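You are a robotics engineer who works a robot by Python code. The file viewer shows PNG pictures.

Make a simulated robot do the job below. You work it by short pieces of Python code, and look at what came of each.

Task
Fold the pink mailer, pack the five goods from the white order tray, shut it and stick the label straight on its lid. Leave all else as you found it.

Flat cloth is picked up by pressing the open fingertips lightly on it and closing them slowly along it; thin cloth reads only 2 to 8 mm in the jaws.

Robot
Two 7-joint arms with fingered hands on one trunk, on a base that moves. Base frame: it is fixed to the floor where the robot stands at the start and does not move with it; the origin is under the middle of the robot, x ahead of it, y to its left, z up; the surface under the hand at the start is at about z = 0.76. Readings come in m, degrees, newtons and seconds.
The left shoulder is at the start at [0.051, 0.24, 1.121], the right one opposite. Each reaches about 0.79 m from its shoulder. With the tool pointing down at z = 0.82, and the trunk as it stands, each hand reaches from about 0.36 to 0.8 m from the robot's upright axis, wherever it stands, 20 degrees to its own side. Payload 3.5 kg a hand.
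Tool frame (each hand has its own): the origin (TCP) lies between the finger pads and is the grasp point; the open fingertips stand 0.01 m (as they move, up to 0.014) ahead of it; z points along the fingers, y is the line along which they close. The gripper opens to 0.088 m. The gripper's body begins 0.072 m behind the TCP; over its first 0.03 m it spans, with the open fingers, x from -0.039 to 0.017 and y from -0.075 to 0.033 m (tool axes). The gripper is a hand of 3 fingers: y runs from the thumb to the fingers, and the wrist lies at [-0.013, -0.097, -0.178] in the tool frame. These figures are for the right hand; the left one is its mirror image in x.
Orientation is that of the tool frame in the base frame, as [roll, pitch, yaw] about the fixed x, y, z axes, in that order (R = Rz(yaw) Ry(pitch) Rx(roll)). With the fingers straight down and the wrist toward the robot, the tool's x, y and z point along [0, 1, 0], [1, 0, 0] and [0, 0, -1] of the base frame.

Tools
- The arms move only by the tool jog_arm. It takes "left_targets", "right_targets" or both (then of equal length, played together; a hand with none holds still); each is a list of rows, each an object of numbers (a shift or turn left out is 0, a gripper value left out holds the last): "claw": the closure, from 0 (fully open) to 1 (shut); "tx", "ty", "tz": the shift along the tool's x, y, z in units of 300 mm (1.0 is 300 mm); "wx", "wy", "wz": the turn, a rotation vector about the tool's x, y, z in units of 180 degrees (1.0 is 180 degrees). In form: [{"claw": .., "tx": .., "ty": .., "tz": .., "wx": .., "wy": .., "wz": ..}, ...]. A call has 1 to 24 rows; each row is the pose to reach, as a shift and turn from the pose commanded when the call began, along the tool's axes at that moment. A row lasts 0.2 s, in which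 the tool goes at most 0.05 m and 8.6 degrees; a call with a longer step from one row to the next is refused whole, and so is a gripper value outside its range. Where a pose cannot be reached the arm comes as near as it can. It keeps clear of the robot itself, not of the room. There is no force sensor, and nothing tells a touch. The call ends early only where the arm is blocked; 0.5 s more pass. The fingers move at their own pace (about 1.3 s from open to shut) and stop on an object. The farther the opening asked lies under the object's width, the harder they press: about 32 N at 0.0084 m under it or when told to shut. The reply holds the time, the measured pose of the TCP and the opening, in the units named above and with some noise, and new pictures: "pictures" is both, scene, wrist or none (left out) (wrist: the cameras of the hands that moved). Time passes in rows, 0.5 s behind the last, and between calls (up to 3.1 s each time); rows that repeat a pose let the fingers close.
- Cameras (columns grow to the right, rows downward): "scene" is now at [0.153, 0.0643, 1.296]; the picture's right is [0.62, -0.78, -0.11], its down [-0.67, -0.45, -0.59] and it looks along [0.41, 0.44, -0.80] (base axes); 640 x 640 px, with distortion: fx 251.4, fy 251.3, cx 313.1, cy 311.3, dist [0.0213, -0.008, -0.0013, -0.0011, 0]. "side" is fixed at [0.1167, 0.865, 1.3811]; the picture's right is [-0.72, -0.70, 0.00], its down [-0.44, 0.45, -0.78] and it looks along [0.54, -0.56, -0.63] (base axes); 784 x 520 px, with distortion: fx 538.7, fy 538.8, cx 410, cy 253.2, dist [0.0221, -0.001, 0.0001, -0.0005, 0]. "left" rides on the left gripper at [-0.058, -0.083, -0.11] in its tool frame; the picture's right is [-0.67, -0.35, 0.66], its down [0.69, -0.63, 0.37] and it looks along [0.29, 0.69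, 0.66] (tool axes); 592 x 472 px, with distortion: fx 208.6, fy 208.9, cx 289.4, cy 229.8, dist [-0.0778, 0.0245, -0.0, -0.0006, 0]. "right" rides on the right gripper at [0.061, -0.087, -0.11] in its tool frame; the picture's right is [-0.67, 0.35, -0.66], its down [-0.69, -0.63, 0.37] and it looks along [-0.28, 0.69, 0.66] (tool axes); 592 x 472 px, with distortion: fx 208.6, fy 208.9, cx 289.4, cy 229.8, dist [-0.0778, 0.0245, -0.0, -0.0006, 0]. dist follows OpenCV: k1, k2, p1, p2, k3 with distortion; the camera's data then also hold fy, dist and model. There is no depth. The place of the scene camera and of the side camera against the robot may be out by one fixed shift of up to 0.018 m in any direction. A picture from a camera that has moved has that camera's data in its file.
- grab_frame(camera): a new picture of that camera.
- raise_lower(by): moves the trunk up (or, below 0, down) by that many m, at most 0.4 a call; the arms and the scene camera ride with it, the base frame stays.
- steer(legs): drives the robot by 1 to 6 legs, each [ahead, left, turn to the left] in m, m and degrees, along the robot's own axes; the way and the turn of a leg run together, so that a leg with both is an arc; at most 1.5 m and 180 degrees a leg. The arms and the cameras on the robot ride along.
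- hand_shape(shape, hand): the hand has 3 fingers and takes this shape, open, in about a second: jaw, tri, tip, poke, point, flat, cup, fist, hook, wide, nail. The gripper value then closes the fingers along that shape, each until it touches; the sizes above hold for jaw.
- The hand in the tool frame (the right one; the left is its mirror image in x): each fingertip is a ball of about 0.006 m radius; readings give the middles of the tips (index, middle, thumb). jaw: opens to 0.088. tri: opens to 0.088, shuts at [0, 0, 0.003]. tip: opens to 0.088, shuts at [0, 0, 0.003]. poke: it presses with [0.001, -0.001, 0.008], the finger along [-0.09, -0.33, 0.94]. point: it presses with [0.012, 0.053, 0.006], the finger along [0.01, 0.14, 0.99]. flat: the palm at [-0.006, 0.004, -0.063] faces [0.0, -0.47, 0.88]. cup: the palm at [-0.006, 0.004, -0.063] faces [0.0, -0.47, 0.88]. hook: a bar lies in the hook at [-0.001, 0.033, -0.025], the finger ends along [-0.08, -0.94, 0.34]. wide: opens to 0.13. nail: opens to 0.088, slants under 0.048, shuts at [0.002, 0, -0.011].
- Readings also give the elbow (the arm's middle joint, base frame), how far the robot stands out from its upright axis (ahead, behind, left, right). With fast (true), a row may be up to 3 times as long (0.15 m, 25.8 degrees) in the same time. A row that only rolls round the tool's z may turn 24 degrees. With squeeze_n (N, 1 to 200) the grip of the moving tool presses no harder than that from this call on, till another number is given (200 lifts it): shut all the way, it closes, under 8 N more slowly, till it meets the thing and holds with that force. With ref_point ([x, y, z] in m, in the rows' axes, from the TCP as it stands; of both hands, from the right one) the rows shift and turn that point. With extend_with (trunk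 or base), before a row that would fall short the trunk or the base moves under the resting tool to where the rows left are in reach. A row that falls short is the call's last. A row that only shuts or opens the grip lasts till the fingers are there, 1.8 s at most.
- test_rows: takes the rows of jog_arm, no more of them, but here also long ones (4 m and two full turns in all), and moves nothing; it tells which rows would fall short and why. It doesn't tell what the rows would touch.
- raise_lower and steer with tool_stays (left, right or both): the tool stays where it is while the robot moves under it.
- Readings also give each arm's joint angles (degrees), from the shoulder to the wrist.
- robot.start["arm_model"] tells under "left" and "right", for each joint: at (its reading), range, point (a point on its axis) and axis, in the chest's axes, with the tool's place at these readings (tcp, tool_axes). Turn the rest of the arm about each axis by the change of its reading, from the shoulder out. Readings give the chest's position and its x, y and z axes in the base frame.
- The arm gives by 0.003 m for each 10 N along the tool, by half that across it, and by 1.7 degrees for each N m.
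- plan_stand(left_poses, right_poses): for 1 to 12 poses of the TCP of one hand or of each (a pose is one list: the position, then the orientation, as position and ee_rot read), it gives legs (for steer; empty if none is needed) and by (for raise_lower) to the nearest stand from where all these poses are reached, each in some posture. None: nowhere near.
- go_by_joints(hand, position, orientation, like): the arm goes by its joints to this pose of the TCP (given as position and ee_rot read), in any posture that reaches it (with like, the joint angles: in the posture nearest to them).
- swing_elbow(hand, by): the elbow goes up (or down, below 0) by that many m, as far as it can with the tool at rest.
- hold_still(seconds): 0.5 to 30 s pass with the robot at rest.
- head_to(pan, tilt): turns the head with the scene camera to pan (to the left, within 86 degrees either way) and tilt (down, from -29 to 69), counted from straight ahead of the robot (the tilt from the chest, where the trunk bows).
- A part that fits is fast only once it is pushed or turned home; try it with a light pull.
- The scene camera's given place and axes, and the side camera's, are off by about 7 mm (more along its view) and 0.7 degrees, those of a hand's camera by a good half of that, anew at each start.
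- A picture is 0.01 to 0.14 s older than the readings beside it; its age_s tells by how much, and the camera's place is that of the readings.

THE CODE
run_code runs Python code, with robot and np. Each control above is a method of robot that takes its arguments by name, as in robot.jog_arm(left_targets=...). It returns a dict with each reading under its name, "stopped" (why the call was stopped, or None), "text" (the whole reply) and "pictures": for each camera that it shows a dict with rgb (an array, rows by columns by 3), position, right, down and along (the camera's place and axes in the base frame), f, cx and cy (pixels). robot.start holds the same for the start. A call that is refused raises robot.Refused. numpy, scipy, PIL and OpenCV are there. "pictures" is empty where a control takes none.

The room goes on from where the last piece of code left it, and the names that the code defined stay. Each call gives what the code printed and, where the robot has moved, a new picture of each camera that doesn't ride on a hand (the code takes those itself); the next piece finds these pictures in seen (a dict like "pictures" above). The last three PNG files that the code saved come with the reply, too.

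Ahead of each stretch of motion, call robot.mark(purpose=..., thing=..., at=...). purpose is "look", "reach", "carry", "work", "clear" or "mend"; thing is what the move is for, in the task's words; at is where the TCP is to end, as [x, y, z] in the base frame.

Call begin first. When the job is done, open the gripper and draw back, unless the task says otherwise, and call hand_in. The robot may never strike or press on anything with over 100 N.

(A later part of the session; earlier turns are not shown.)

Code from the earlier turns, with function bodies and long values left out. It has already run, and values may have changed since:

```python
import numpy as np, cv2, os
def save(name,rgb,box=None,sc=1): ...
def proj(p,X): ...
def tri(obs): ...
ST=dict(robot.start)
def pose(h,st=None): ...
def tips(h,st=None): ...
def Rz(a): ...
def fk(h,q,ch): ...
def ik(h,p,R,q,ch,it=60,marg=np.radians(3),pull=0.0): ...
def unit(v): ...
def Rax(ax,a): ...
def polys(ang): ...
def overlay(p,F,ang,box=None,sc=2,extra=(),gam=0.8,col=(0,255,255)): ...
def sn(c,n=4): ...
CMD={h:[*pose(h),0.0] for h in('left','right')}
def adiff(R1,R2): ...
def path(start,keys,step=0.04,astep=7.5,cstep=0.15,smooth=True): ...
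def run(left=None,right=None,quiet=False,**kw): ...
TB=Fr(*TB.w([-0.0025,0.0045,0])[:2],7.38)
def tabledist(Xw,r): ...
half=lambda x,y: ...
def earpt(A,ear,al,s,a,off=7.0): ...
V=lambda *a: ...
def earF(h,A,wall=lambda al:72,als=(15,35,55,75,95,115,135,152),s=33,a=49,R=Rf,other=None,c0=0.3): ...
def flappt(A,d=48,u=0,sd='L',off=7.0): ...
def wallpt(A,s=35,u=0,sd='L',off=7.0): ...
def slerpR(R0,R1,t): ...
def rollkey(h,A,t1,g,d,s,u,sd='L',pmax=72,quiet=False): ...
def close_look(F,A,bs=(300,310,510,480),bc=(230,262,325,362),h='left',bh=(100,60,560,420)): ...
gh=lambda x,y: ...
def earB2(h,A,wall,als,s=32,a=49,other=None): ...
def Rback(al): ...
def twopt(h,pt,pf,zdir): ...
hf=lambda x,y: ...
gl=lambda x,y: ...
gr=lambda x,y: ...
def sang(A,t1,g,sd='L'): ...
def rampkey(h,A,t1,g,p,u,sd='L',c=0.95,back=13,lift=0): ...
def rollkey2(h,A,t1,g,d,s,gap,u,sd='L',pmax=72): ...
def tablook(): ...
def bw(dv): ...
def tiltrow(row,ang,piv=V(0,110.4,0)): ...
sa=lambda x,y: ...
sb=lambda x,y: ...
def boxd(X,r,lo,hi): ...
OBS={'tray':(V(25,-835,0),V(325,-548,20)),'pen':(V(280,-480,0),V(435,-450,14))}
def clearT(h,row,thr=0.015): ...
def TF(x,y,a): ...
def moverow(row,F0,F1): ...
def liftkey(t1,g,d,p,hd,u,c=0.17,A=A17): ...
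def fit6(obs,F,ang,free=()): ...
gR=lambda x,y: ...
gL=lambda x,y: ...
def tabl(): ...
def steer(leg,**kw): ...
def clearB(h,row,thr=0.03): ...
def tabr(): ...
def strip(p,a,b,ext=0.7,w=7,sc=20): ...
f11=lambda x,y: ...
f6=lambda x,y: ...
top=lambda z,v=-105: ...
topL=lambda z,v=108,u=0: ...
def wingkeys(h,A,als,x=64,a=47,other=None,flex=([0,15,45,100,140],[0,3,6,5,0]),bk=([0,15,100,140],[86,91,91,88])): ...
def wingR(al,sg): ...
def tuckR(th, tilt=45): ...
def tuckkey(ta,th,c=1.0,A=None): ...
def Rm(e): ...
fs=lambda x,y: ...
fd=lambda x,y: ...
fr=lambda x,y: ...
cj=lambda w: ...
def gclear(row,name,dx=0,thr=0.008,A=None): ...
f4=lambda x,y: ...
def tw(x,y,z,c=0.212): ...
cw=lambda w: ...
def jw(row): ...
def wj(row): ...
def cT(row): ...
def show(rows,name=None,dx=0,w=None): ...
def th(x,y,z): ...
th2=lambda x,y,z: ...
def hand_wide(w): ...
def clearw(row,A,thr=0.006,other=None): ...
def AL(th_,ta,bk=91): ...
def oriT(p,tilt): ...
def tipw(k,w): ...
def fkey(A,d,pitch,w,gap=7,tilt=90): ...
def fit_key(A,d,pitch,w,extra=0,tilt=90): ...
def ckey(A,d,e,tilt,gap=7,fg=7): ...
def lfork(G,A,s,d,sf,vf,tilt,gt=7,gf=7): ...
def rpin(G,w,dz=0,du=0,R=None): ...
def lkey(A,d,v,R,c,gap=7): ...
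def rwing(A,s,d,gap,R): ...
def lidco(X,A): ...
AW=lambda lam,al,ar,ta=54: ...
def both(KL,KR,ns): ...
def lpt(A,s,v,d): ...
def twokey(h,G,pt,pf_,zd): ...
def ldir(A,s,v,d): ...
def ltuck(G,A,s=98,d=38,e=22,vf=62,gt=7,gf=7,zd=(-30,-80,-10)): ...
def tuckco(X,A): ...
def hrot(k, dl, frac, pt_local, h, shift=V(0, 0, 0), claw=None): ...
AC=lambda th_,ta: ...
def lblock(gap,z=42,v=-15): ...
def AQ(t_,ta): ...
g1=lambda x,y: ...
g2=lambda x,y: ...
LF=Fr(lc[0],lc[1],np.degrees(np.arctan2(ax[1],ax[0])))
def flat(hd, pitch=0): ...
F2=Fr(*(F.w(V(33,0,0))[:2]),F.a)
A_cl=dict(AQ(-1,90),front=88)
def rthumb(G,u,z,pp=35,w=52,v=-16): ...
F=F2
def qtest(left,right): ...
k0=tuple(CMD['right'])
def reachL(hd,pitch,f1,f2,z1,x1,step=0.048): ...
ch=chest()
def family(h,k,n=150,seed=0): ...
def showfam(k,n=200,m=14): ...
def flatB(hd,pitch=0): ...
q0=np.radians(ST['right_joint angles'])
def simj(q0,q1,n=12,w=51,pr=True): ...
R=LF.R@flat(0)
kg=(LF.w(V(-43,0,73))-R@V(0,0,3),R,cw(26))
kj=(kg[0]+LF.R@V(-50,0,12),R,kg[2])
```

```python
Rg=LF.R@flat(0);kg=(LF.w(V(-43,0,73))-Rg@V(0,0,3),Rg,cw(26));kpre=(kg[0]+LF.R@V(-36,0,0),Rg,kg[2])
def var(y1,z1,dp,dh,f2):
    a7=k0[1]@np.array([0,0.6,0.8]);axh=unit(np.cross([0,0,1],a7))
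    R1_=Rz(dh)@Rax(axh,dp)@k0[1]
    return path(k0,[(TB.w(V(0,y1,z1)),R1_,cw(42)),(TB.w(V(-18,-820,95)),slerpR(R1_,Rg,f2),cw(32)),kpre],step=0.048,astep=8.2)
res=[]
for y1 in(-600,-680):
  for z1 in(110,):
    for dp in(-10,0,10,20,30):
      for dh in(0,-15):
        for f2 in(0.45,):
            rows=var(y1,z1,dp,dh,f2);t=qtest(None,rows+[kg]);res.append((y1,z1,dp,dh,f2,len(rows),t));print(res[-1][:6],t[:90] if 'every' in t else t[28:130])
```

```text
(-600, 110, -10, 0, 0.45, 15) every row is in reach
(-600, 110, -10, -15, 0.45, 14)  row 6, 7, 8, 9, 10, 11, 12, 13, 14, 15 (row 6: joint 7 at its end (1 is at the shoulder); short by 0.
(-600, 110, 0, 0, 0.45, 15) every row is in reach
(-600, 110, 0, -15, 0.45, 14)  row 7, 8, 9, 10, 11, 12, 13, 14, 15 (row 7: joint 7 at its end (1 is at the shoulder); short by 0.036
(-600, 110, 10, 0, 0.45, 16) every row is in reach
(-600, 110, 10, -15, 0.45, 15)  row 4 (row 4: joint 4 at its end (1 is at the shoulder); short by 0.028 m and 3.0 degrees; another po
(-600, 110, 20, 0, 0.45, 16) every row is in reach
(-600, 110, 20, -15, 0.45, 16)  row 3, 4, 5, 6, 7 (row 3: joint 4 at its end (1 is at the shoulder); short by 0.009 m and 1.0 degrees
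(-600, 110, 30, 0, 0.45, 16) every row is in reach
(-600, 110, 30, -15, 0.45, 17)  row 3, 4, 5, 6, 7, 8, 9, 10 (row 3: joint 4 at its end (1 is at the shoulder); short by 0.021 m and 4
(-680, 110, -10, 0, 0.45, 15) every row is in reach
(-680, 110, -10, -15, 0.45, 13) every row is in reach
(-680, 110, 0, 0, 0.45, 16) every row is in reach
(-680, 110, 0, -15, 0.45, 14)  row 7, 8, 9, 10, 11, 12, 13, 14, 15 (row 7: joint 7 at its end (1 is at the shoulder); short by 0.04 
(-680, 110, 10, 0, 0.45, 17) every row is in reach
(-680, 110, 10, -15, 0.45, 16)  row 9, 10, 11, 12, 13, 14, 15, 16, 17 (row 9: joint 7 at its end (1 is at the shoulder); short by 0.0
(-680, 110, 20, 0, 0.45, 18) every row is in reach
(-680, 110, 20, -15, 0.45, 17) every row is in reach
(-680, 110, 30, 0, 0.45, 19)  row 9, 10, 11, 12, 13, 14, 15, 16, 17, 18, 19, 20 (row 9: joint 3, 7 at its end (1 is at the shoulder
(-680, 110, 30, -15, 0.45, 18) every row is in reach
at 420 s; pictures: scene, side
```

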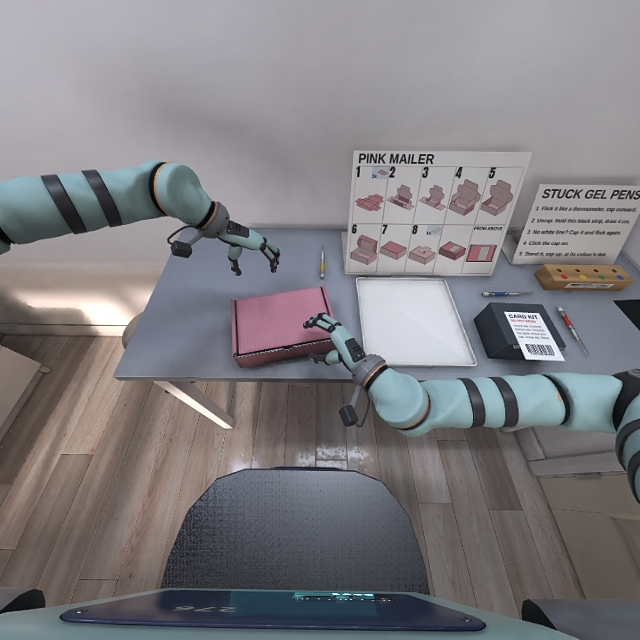

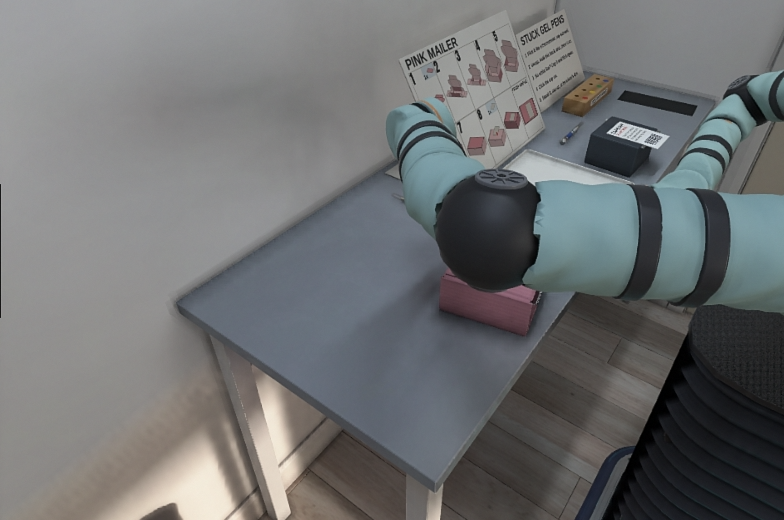

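```python
OBS['disp']=(np.array([0.047,-0.966,0]),np.array([0.164,-0.84,0.072]));OBS['label']=(np.array([0.016,-0.944,0.071]),np.array([0.136,-0.859,0.076]))
def chk(rows,other=None,A=None):
    ok=True
    for i,r_ in enumerate(rows):
        X,r,nm=hand_wide(130*(1-r_[2]));X=r_[0]+X@r_[1].T;td=tabledist(X,r)
        s=clearw(r_,A or A_cl,0.012,other=other or tuple(CMD['left']))+' '+clearT('right',wj(r_),0.015)
        print(i,np.round(TB.l(r_[0])*1000),s,'tab',nm[td.argmin()],round(td.min()*1000))
rows=var(-640,110,5,0,0.45);chk(rows);t=qtest(None,rows+[kg]);print(t)
if 'every' in t:
    robot.mark(purpose='reach',thing='label',at=[float(x) for x in kg[0]])
    run(right=rows)
    pr=sn('right');ps=sn('scene')
    def lov(p,G,box=None,sc=2,z=73.4,gam=0.8,P=None):
        im=overlay(p,F,None,box,sc,[(t,0.006) for h in('left','right') for t in tips(h)],gam=gam);x0,y0=(box or (0,0))[:2]
        P=G.w(np.array([V(57.3,38.9,z),V(57.3,-38.9,z),V(-57.3,-38.9,z),V(-57.3,38.9,z)])) if P is None else P
        Qp=np.concatenate([np.linspace(a,b,8) for a,b in zip(P,np.roll(P,-1,0))]);uv=proj(p,Qp)
        if (uv>-5000).all(): cv2.polylines(im,[(((uv-[x0,y0])*sc)*16).astype(np.int32)],True,(0,255,255),1,cv2.LINE_AA,4)
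        return im
    save('a.png',lov(pr,LF));save('b.png',lov(ps,LF,(470,290,640,440),7))
```

```text
0 [  33. -478.  101.]   tab thb 76
1 [  22. -524.  106.]   tab thb 81
2 [  12. -569.  108.]   tab thb 86
3 [   4. -613.  110.]   tab thb 89
4 [  -2. -658.  110.]   tab thb 90
5 [  -8. -706.  107.]   tab thb 87
6 [ -13. -754.  103.]   tab thb 83
7 [ -16. -796.   99.]   tab thb 78
8 [ -18. -824.   94.]   tab thb 73
9 [ -18. -846.   90.]   tab thb 68
10 [ -17. -866.   86.]   tab thb 63
11 [ -15. -883.   82.]   tab thb 58
12 [ -11. -894.   78.]   tab thb 53
13 [  -6. -899.   73.]   tab thb 46
every row is in reach
t 424.0 rows 14
left meas-cmd mm [ 0.5 -1.2 -0.3] deg [ 0.  -0.1  0.4] w 0.0609 q [88, 57, -81, 87, -78, 56, 124]
right meas-cmd mm [ 0.2  0.1 -1.1] deg [ 0.2  0.  -0.1] w 0.0271 q [-6, 4, 44, 87, -46, 76, 29]
at 424 s; pictures: scene, side, a.png, b.png
```

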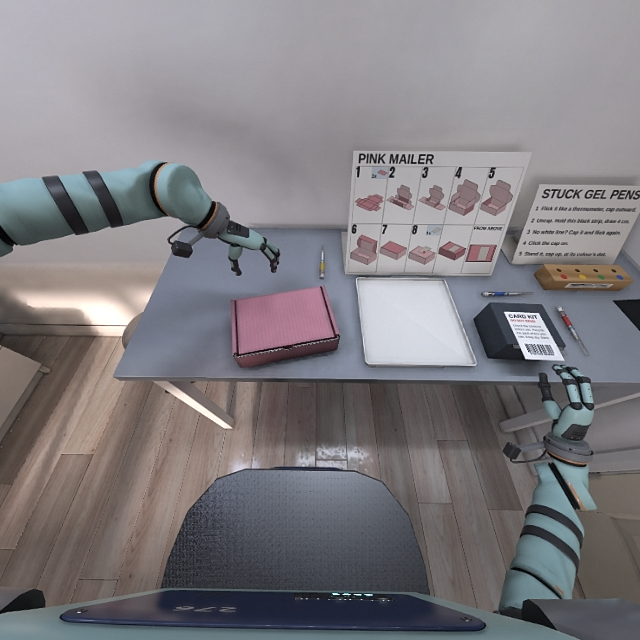

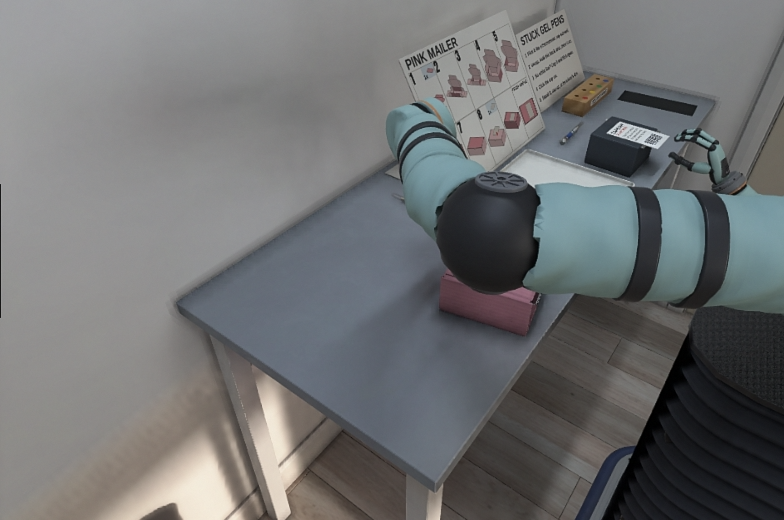

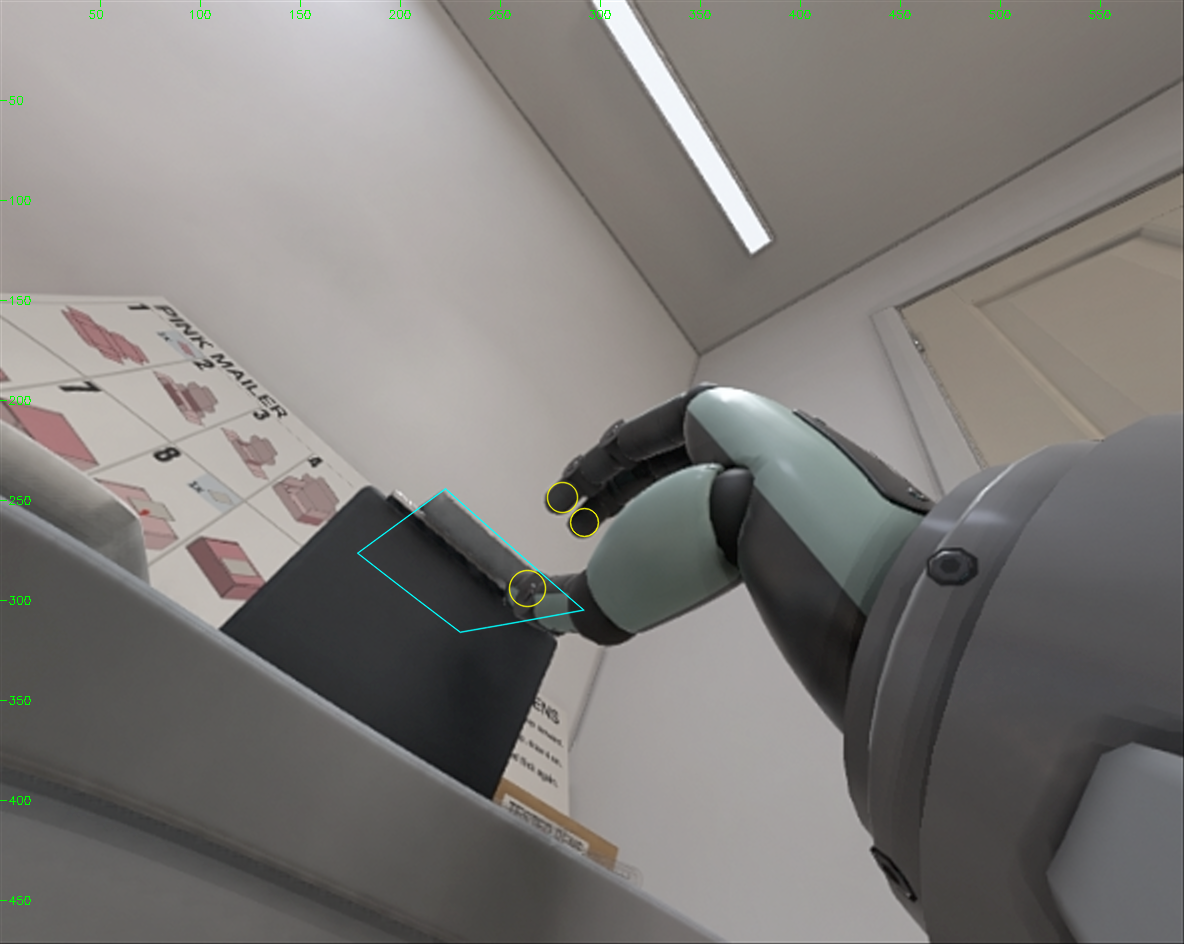

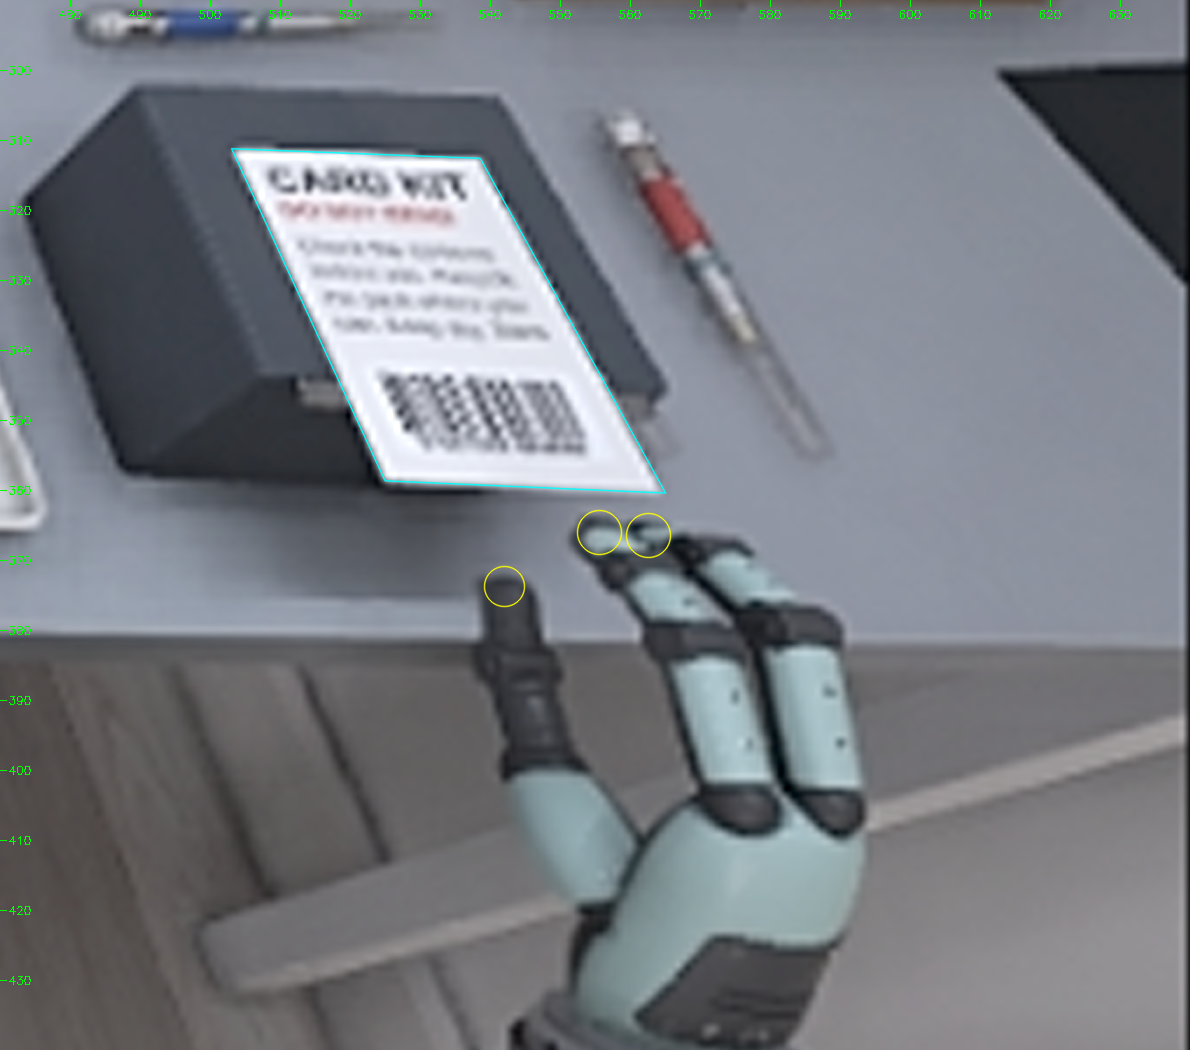

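```python
PB={c:sn(c,8) for c in('scene','side','left')}
kg=(LF.w(V(-44.5,0,74))-Rg@V(0,0,3),Rg,cw(22))
rows=path(tuple(CMD['right']),[kg],step=0.014)+[(kg[0],Rg,cw(10)),(kg[0],Rg,1.0)]
robot.mark(purpose='reach',thing='label: pinch its overhang',at=[float(x) for x in kg[0]])
run(right=rows,squeeze_n=15)
print(np.round(LF.l(tips('right'))*1000,1))
pr=sn('right');ps=sn('scene');pd=sn('side')
save('a.png',lov(pr,LF,(170,180,350,350),6));save('b.png',lov(ps,LF,(470,290,620,420),7));save('c.png',lov(pd,LF,(580,100,730,200),7))
```

```text
t 426.7 rows 5
left meas-cmd mm [ 0.1 -1.2  0. ] deg [ 0.1 -0.2  0.4] w 0.0609 q [88, 57, -81, 87, -78, 56, 124]
right meas-cmd mm [-0.1 -1.1 -0.3] deg [ 0.3  0.2 -0.1] w 0.0004 q [-2, 5, 43, 84, -46, 73, 29]
[[-45.    3.1  78.2]
 [-44.  -10.2  78.6]
 [-44.2  -1.3  68.7]]
at 427 s; pictures: scene, side, a.png, b.png, c.png
```

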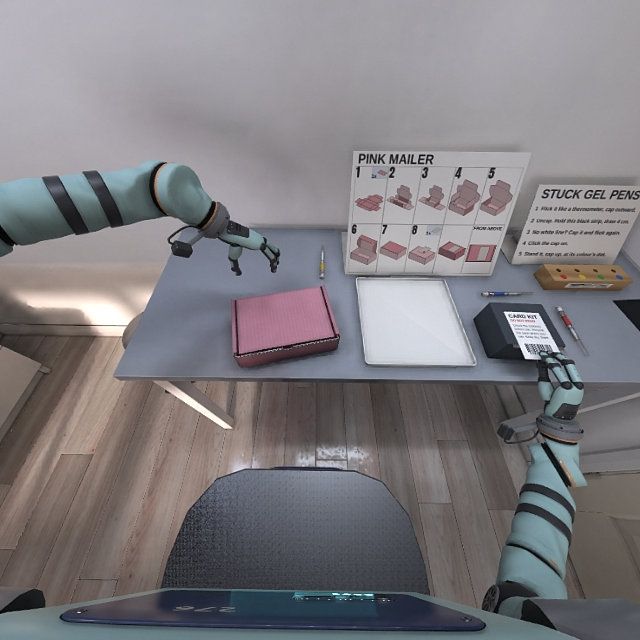

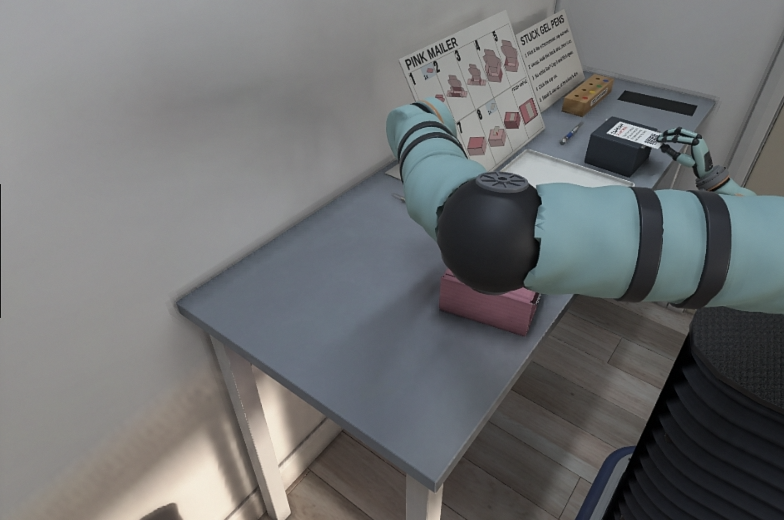

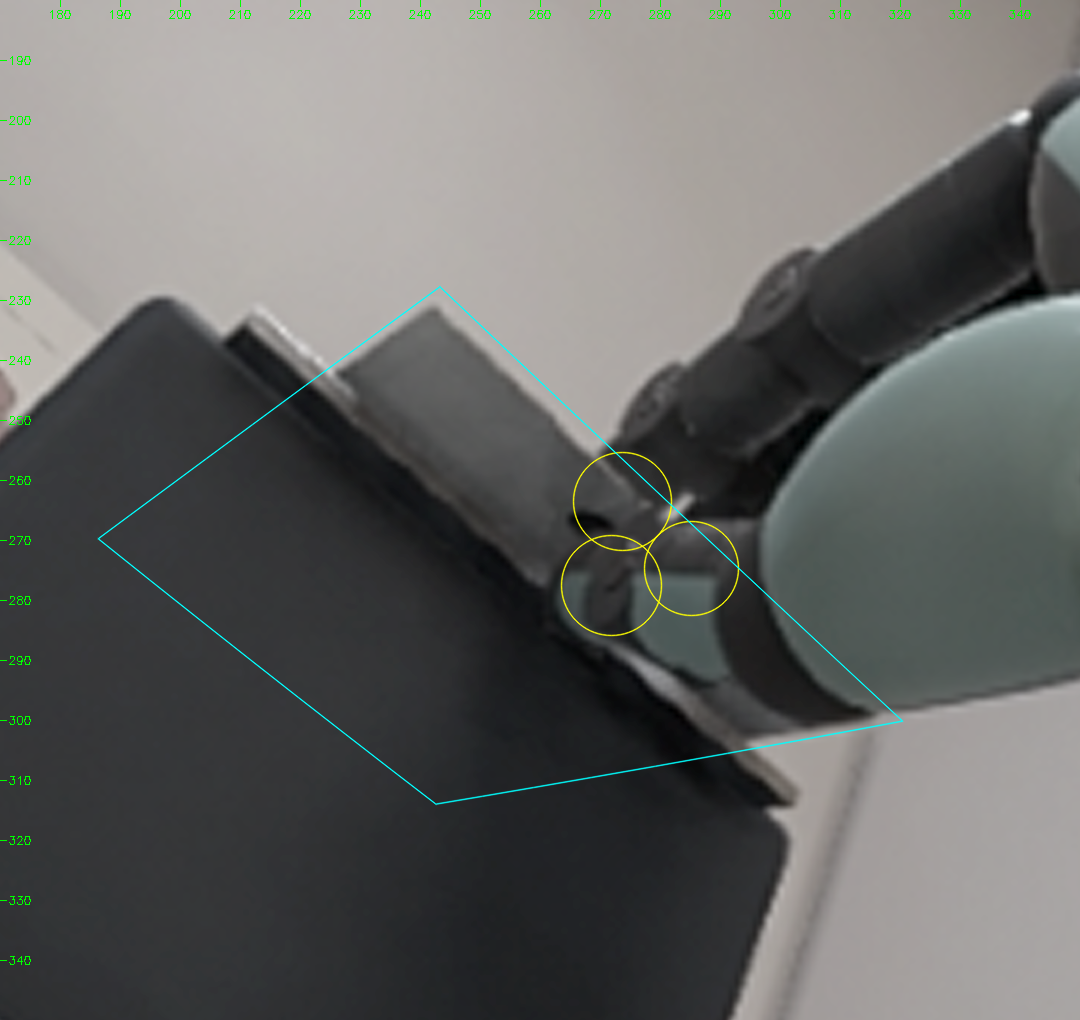

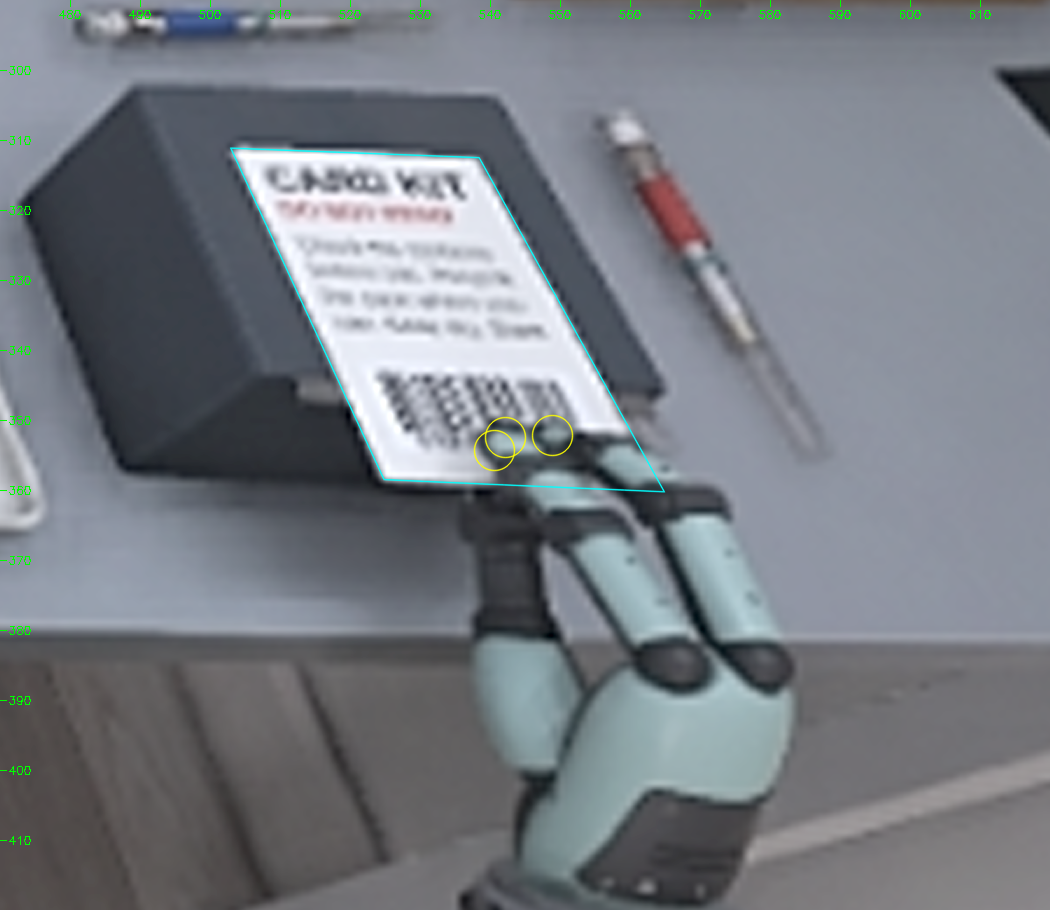

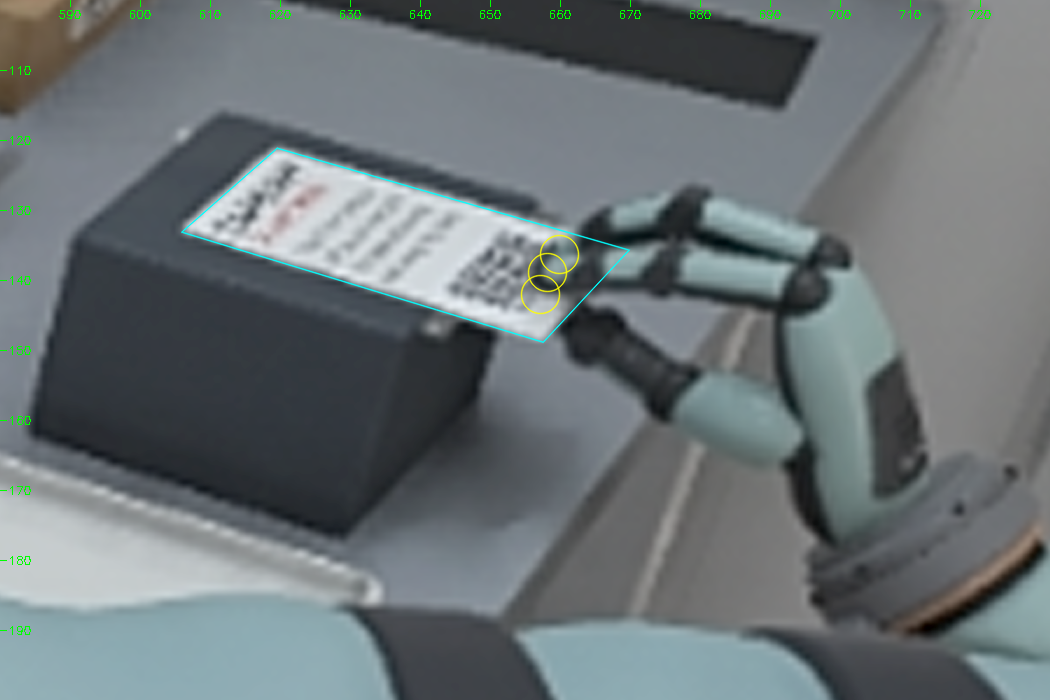

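```python
kG=tuple(CMD['right']);pG,RG=pose('right')
rows=[(kG[0]+LF.R@V(x,0,z),kG[1],1.0) for x,z in((-3,1.5),(-8,5),(-15,11),(-22,20))]
robot.mark(purpose='carry',thing='label: peel it off the dispenser',at=[float(x) for x in rows[-1][0]])
run(right=rows)
LT=(LF.w(np.array([V(57.3,38.9,73.4),V(57.3,-38.9,73.4),V(-57.3,-38.9,73.4),V(-57.3,38.9,73.4)]))-pG)@RG
def lnow(): 
    p,R=pose('right');return p+LT@R.T
pr=sn('right');ps=sn('scene');pd=sn('side')
save('a.png',lov(pr,LF,(170,180,350,350),6,P=lnow()));save('b.png',lov(ps,LF,(470,290,620,420),7,P=lnow()));save('c.png',lov(pd,LF,(580,100,730,200),7,P=lnow()))
```

```text
t 428.0 rows 4
left meas-cmd mm [ 0.3 -1.3 -0.2] deg [ 0.  -0.1  0.4] w 0.0609 q [88, 57, -81, 87, -78, 56, 124]
right meas-cmd mm [ 0.3 -1.7 -1.1] deg [0.1 0.1 0. ] w 0.0004 q [-6, 4, 43, 91, -45, 70, 32]
at 428 s; pictures: scene, side, a.png, b.png, c.png
```

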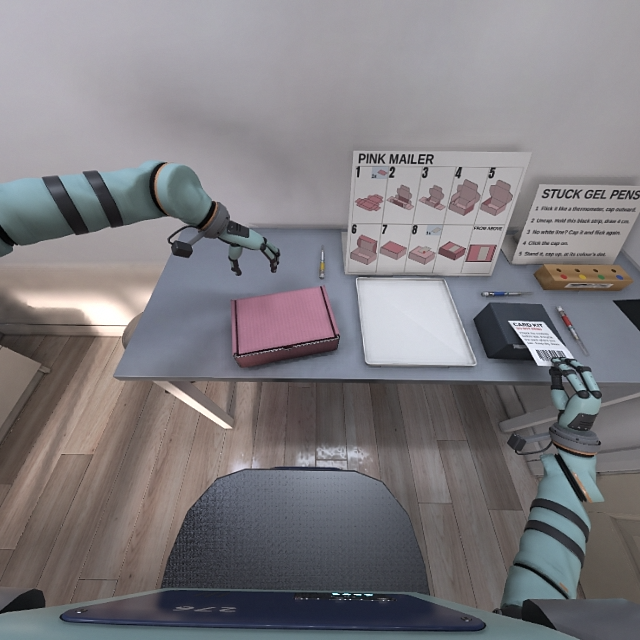

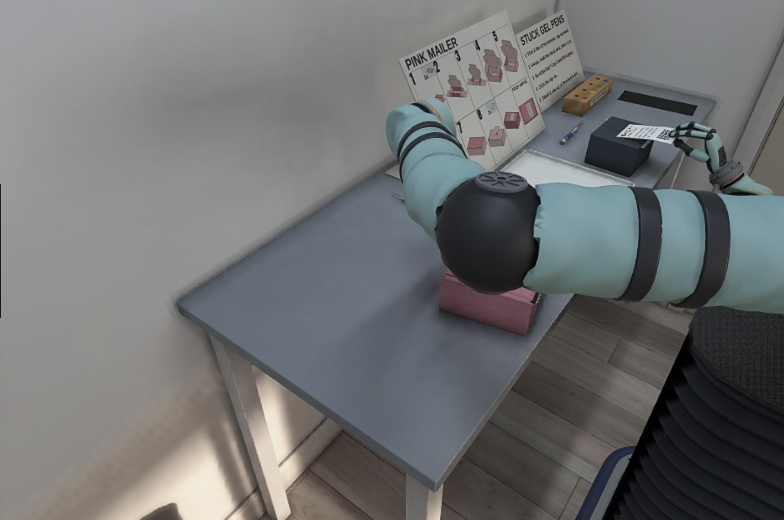

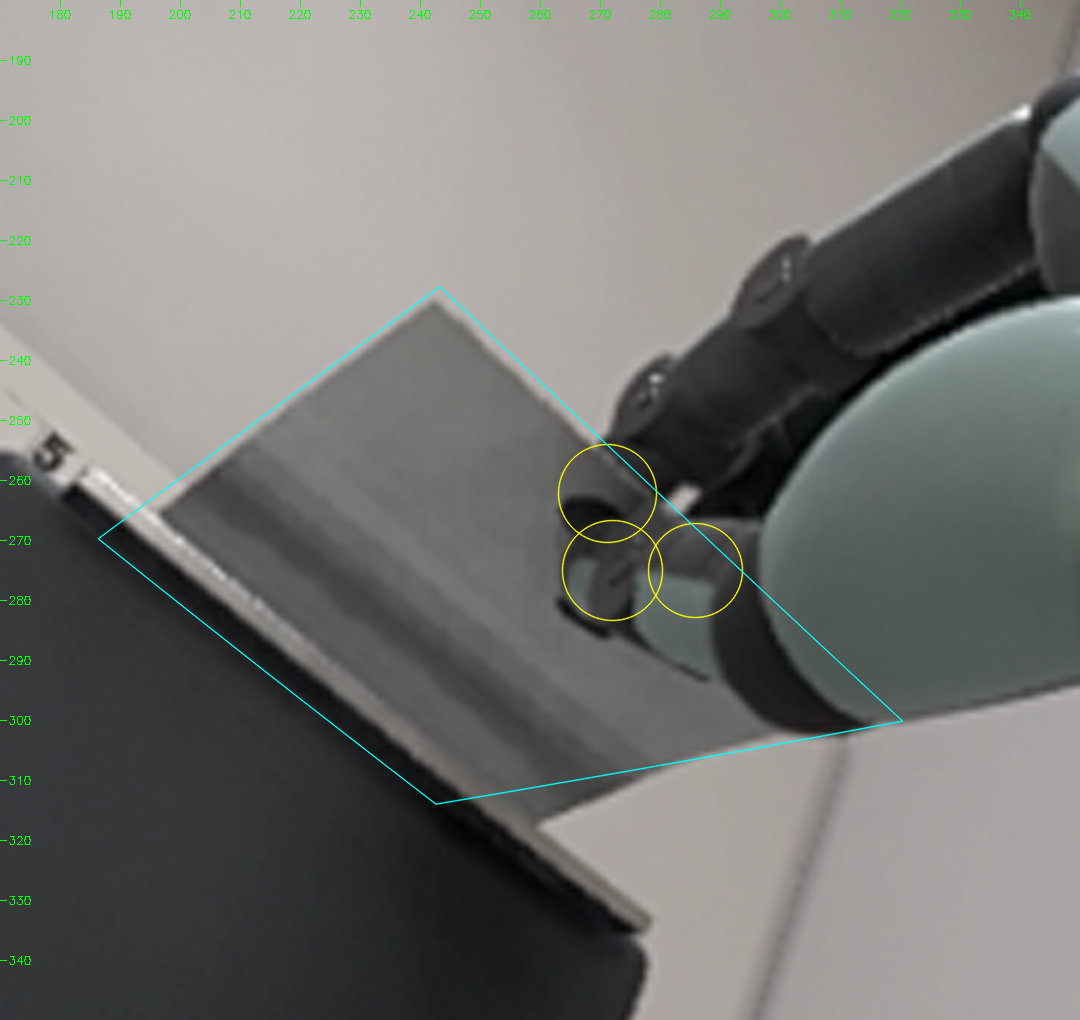

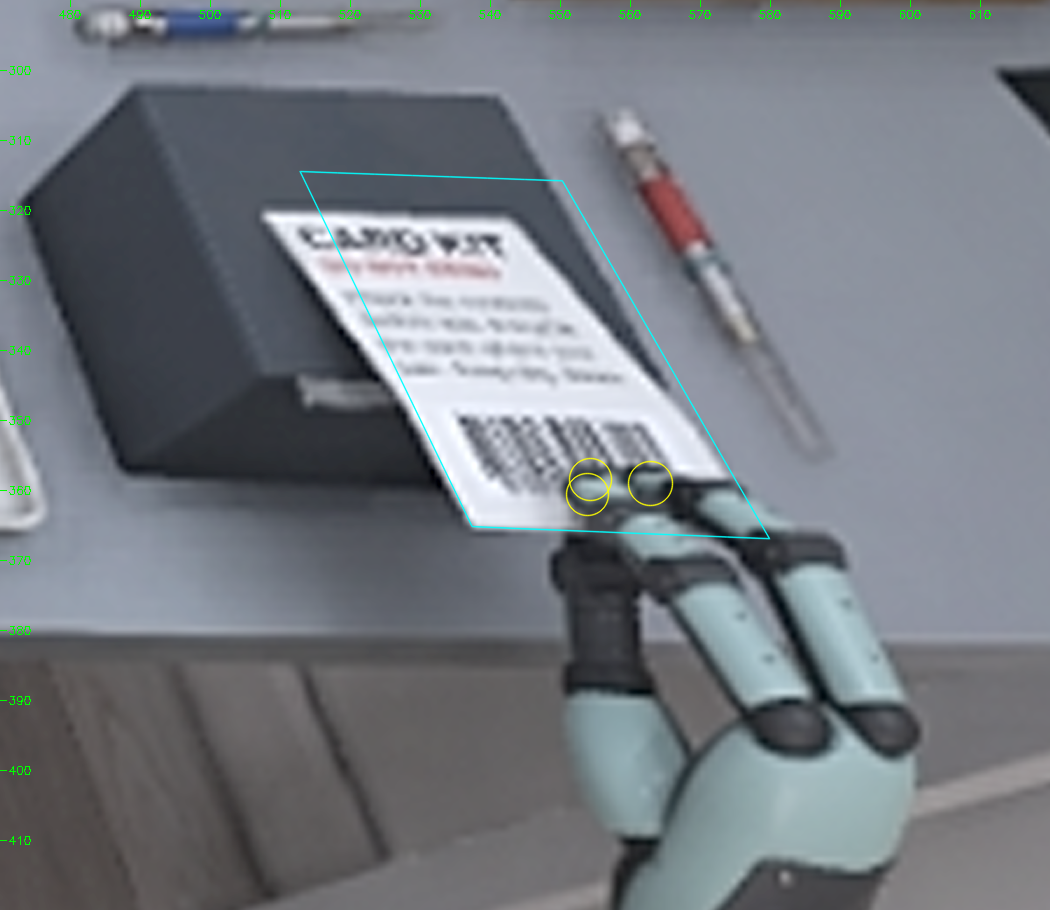

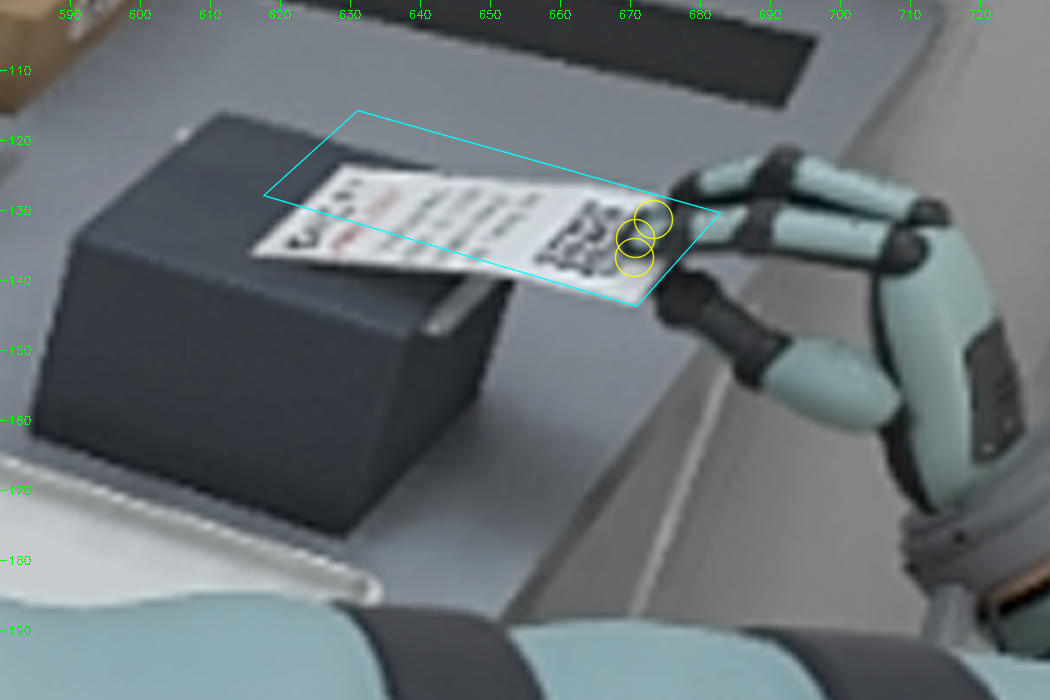

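```python
k1=tuple(CMD['right']);Rh=TB.R@flat(3)
rows=path(k1,[(TB.w(V(6,-893,128)),k1[1],1.0,0.02),(TB.w(V(15,-830,145)),slerpR(k1[1],Rh,0.4),1.0,0.03),(TB.w(V(35,-640,140)),Rh,1.0)],step=0.036)
chk(rows);t=qtest(None,rows);print(t)
if 'every' in t:
    robot.mark(purpose='carry',thing='label: to the lid',at=[float(x) for x in F.w(V(-43,-12,100))])
    run(right=rows)
    pr=sn('right');ps=sn('scene');pl=sn('left')
    def cropat(p,X,m=25):
        uv=proj(p,X);lo=np.floor(uv.min(0))-m;hi=np.ceil(uv.max(0))+m;return (lo[0],lo[1],hi[0],hi[1]),min(10,1100/(hi-lo).max())
    CR={}
    for n,p,c in(('a',pr,'right'),('b',ps,'scene'),('c',pl,'left')):
        b,s=cropat(p,np.r_[lnow(),lnow()-V(0,0,40)],15);CR[c]=(p,b,s);save(n+'.png',lov(p,LF,b,s,P=lnow()))
```

```text
0 [   6. -897.  115.]   tab cam 87
1 [   6. -892.  129.]   tab cam 91
2 [   9. -870.  139.]   tab cam 92
3 [  14. -838.  145.]   tab cam 92
4 [  18. -808.  145.]   tab cam 89
5 [  21. -777.  145.]   tab cam 86
6 [  25. -745.  144.]   tab cam 83
7 [  28. -712.  144.]   tab cam 81
8 [  32. -677.  142.]   tab cam 77
9 [  35. -640.  140.]   tab cam 74
every row is in reach
t 430.5 rows 10
left meas-cmd mm [ 0.2 -0.5 -0.1] deg [-0.1 -0.1  0.4] w 0.0609 q [89, 57, -81, 87, -78, 56, 124]
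right meas-cmd mm [-0.9 -0.3 -0.9] deg [ 0.4 -0.1 -0.5] w 0.0004 q [-20, -1, -5, 117, -18, 45, -4]
at 430 s; pictures: scene, side, a.png, b.png, c.png
```

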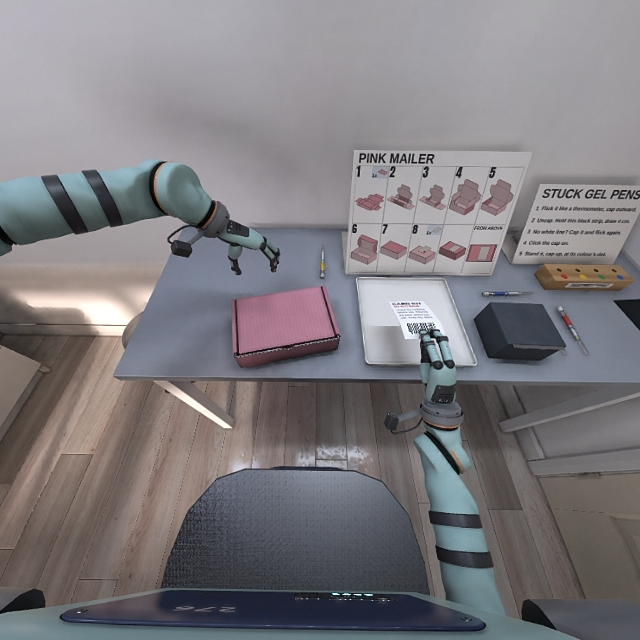

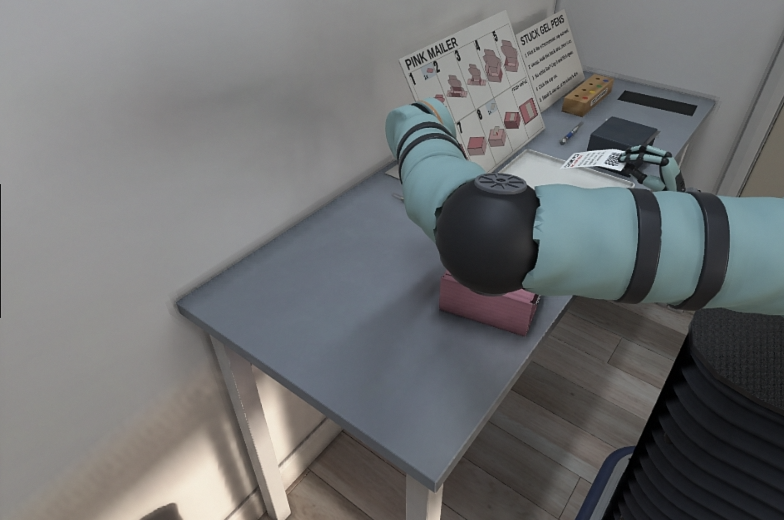

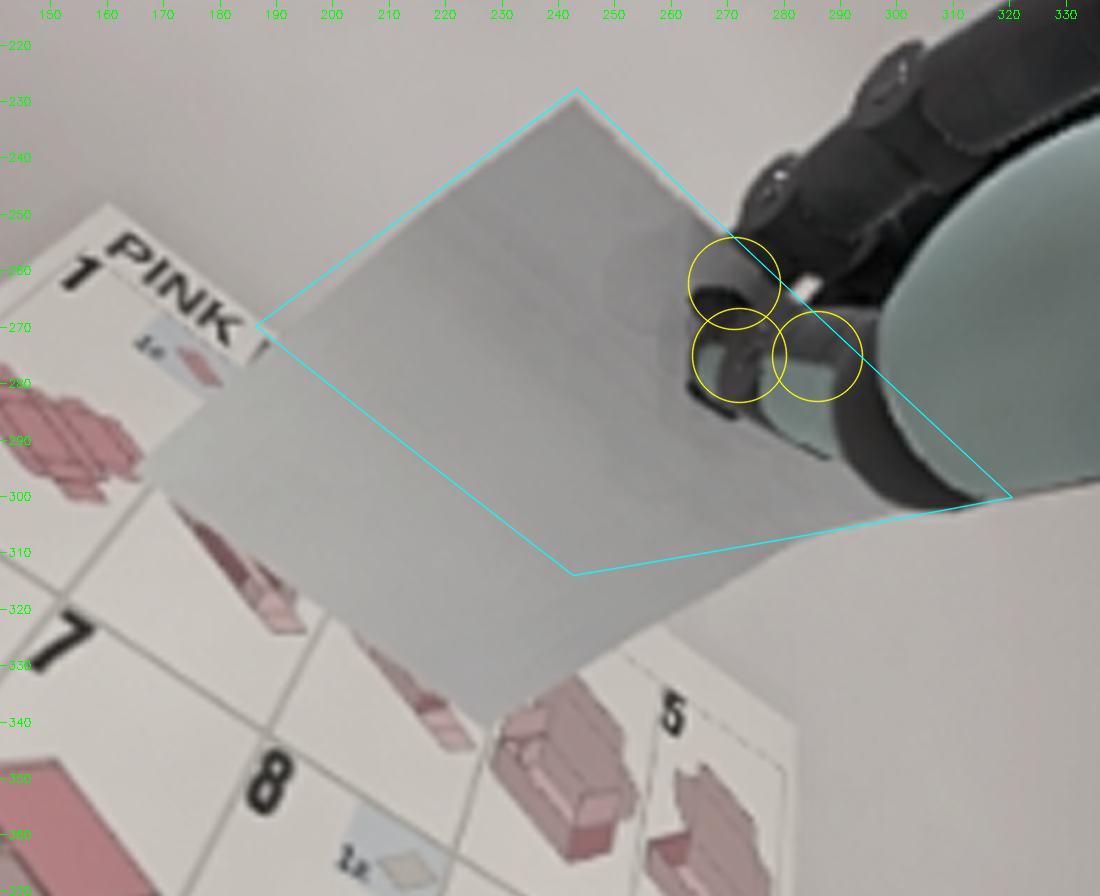

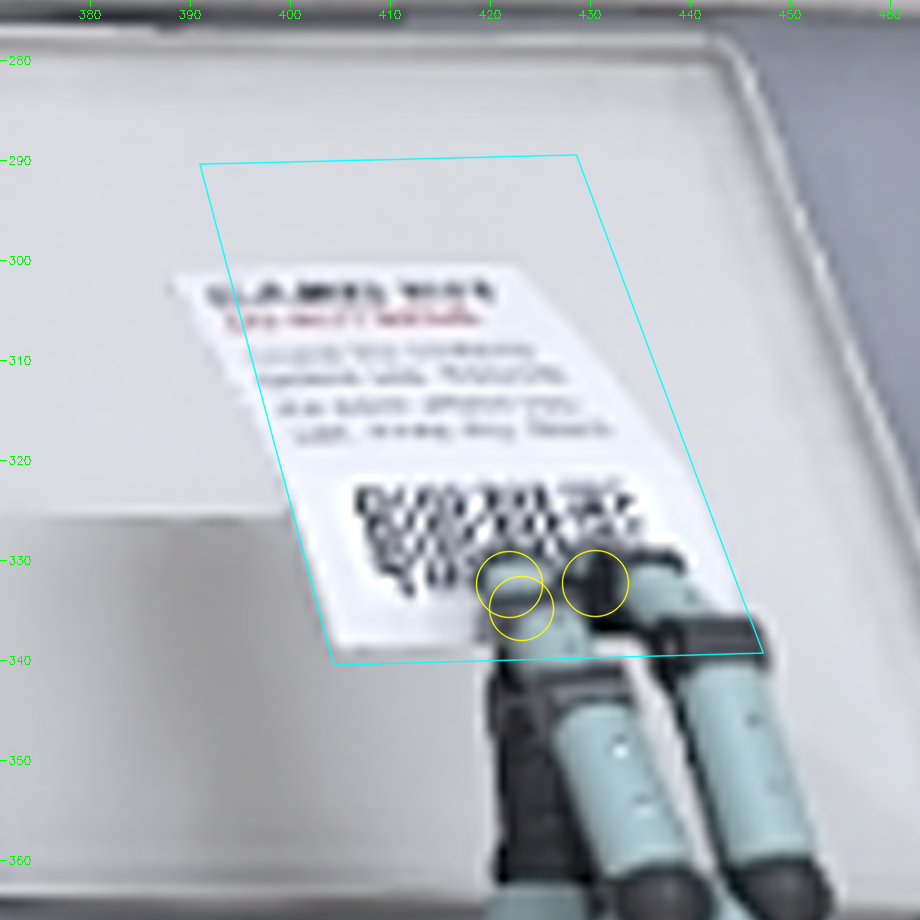

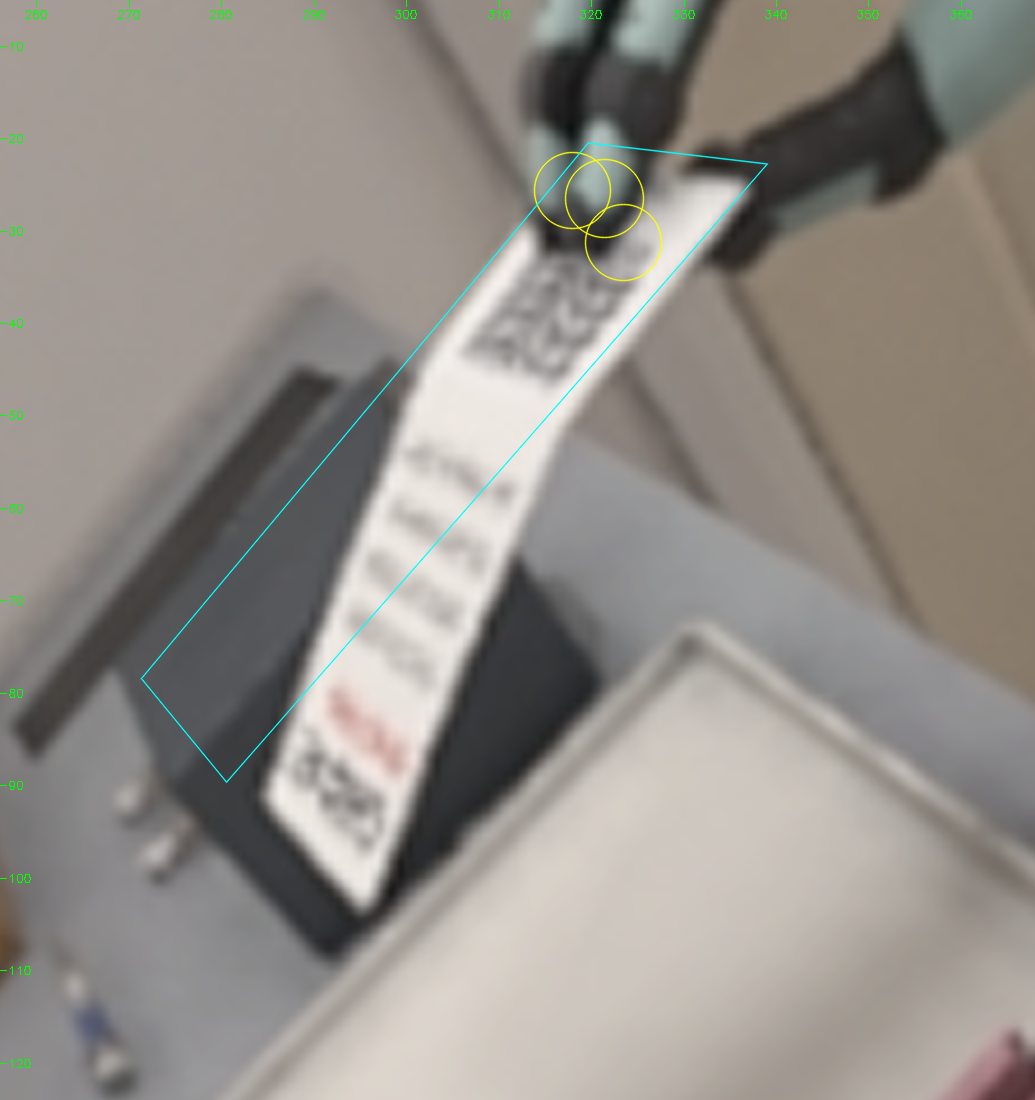

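```python
def gp(c,x,y): p,b,s=CR[c];return (p,np.array([b[0]+x/s,b[1]+y/s]))
p_,R_=pose('right')
for n,o in {'FL':[gp('right',142,470),gp('scene',176,273),gp('left',370,915)],'FR':[gp('right',488,730),gp('scene',519,263),gp('left',260,797)],'NL':[gp('right',575,98),gp('scene',333,650),gp('left',752,180)]}.items():
    X,res=tri(o);print(n,np.round(R_.T@(X-p_)*1000,1),res)
print(np.round(LT*1000,1))
pd=sn('side',8);ps=sn('scene',8);pl=sn('left',8)
A=A_cl
for n,p,c in(('a',ps,'scene'),('b',pl,'left'),('c',pd,'side')):
    b,s=cropat(p,F.w(np.concatenate(list(polys(A).values()))),15)
    if c=='left': b,s=(280,95,592,360),4
    CR[c]=(p,b,s);save(n+'.png',overlay(p,F,None,b,s,gam=0.7))
```

```text
FL [ 38.4 -32.7 100.9] [[-1.0, 1.7], [-0.6, 0.1], [-0.6, -1.2]]
FR [-37.1 -32.1 102.2] [[0.2, 0.3], [-0.2, -0.3], [0.3, -0.2]]
NL [39.4 -0.3 -7.2] [[-0.7, 0.2], [0.1, 0.1], [-0.1, -0.3]]
[[ 4.020e+01 -1.000e-01  1.049e+02]
 [-3.760e+01  3.000e-01  1.050e+02]
 [-3.780e+01 -1.000e-01 -9.600e+00]
 [ 4.000e+01 -5.000e-01 -9.700e+00]]
at 430 s; pictures: a.png, b.png, c.png
```

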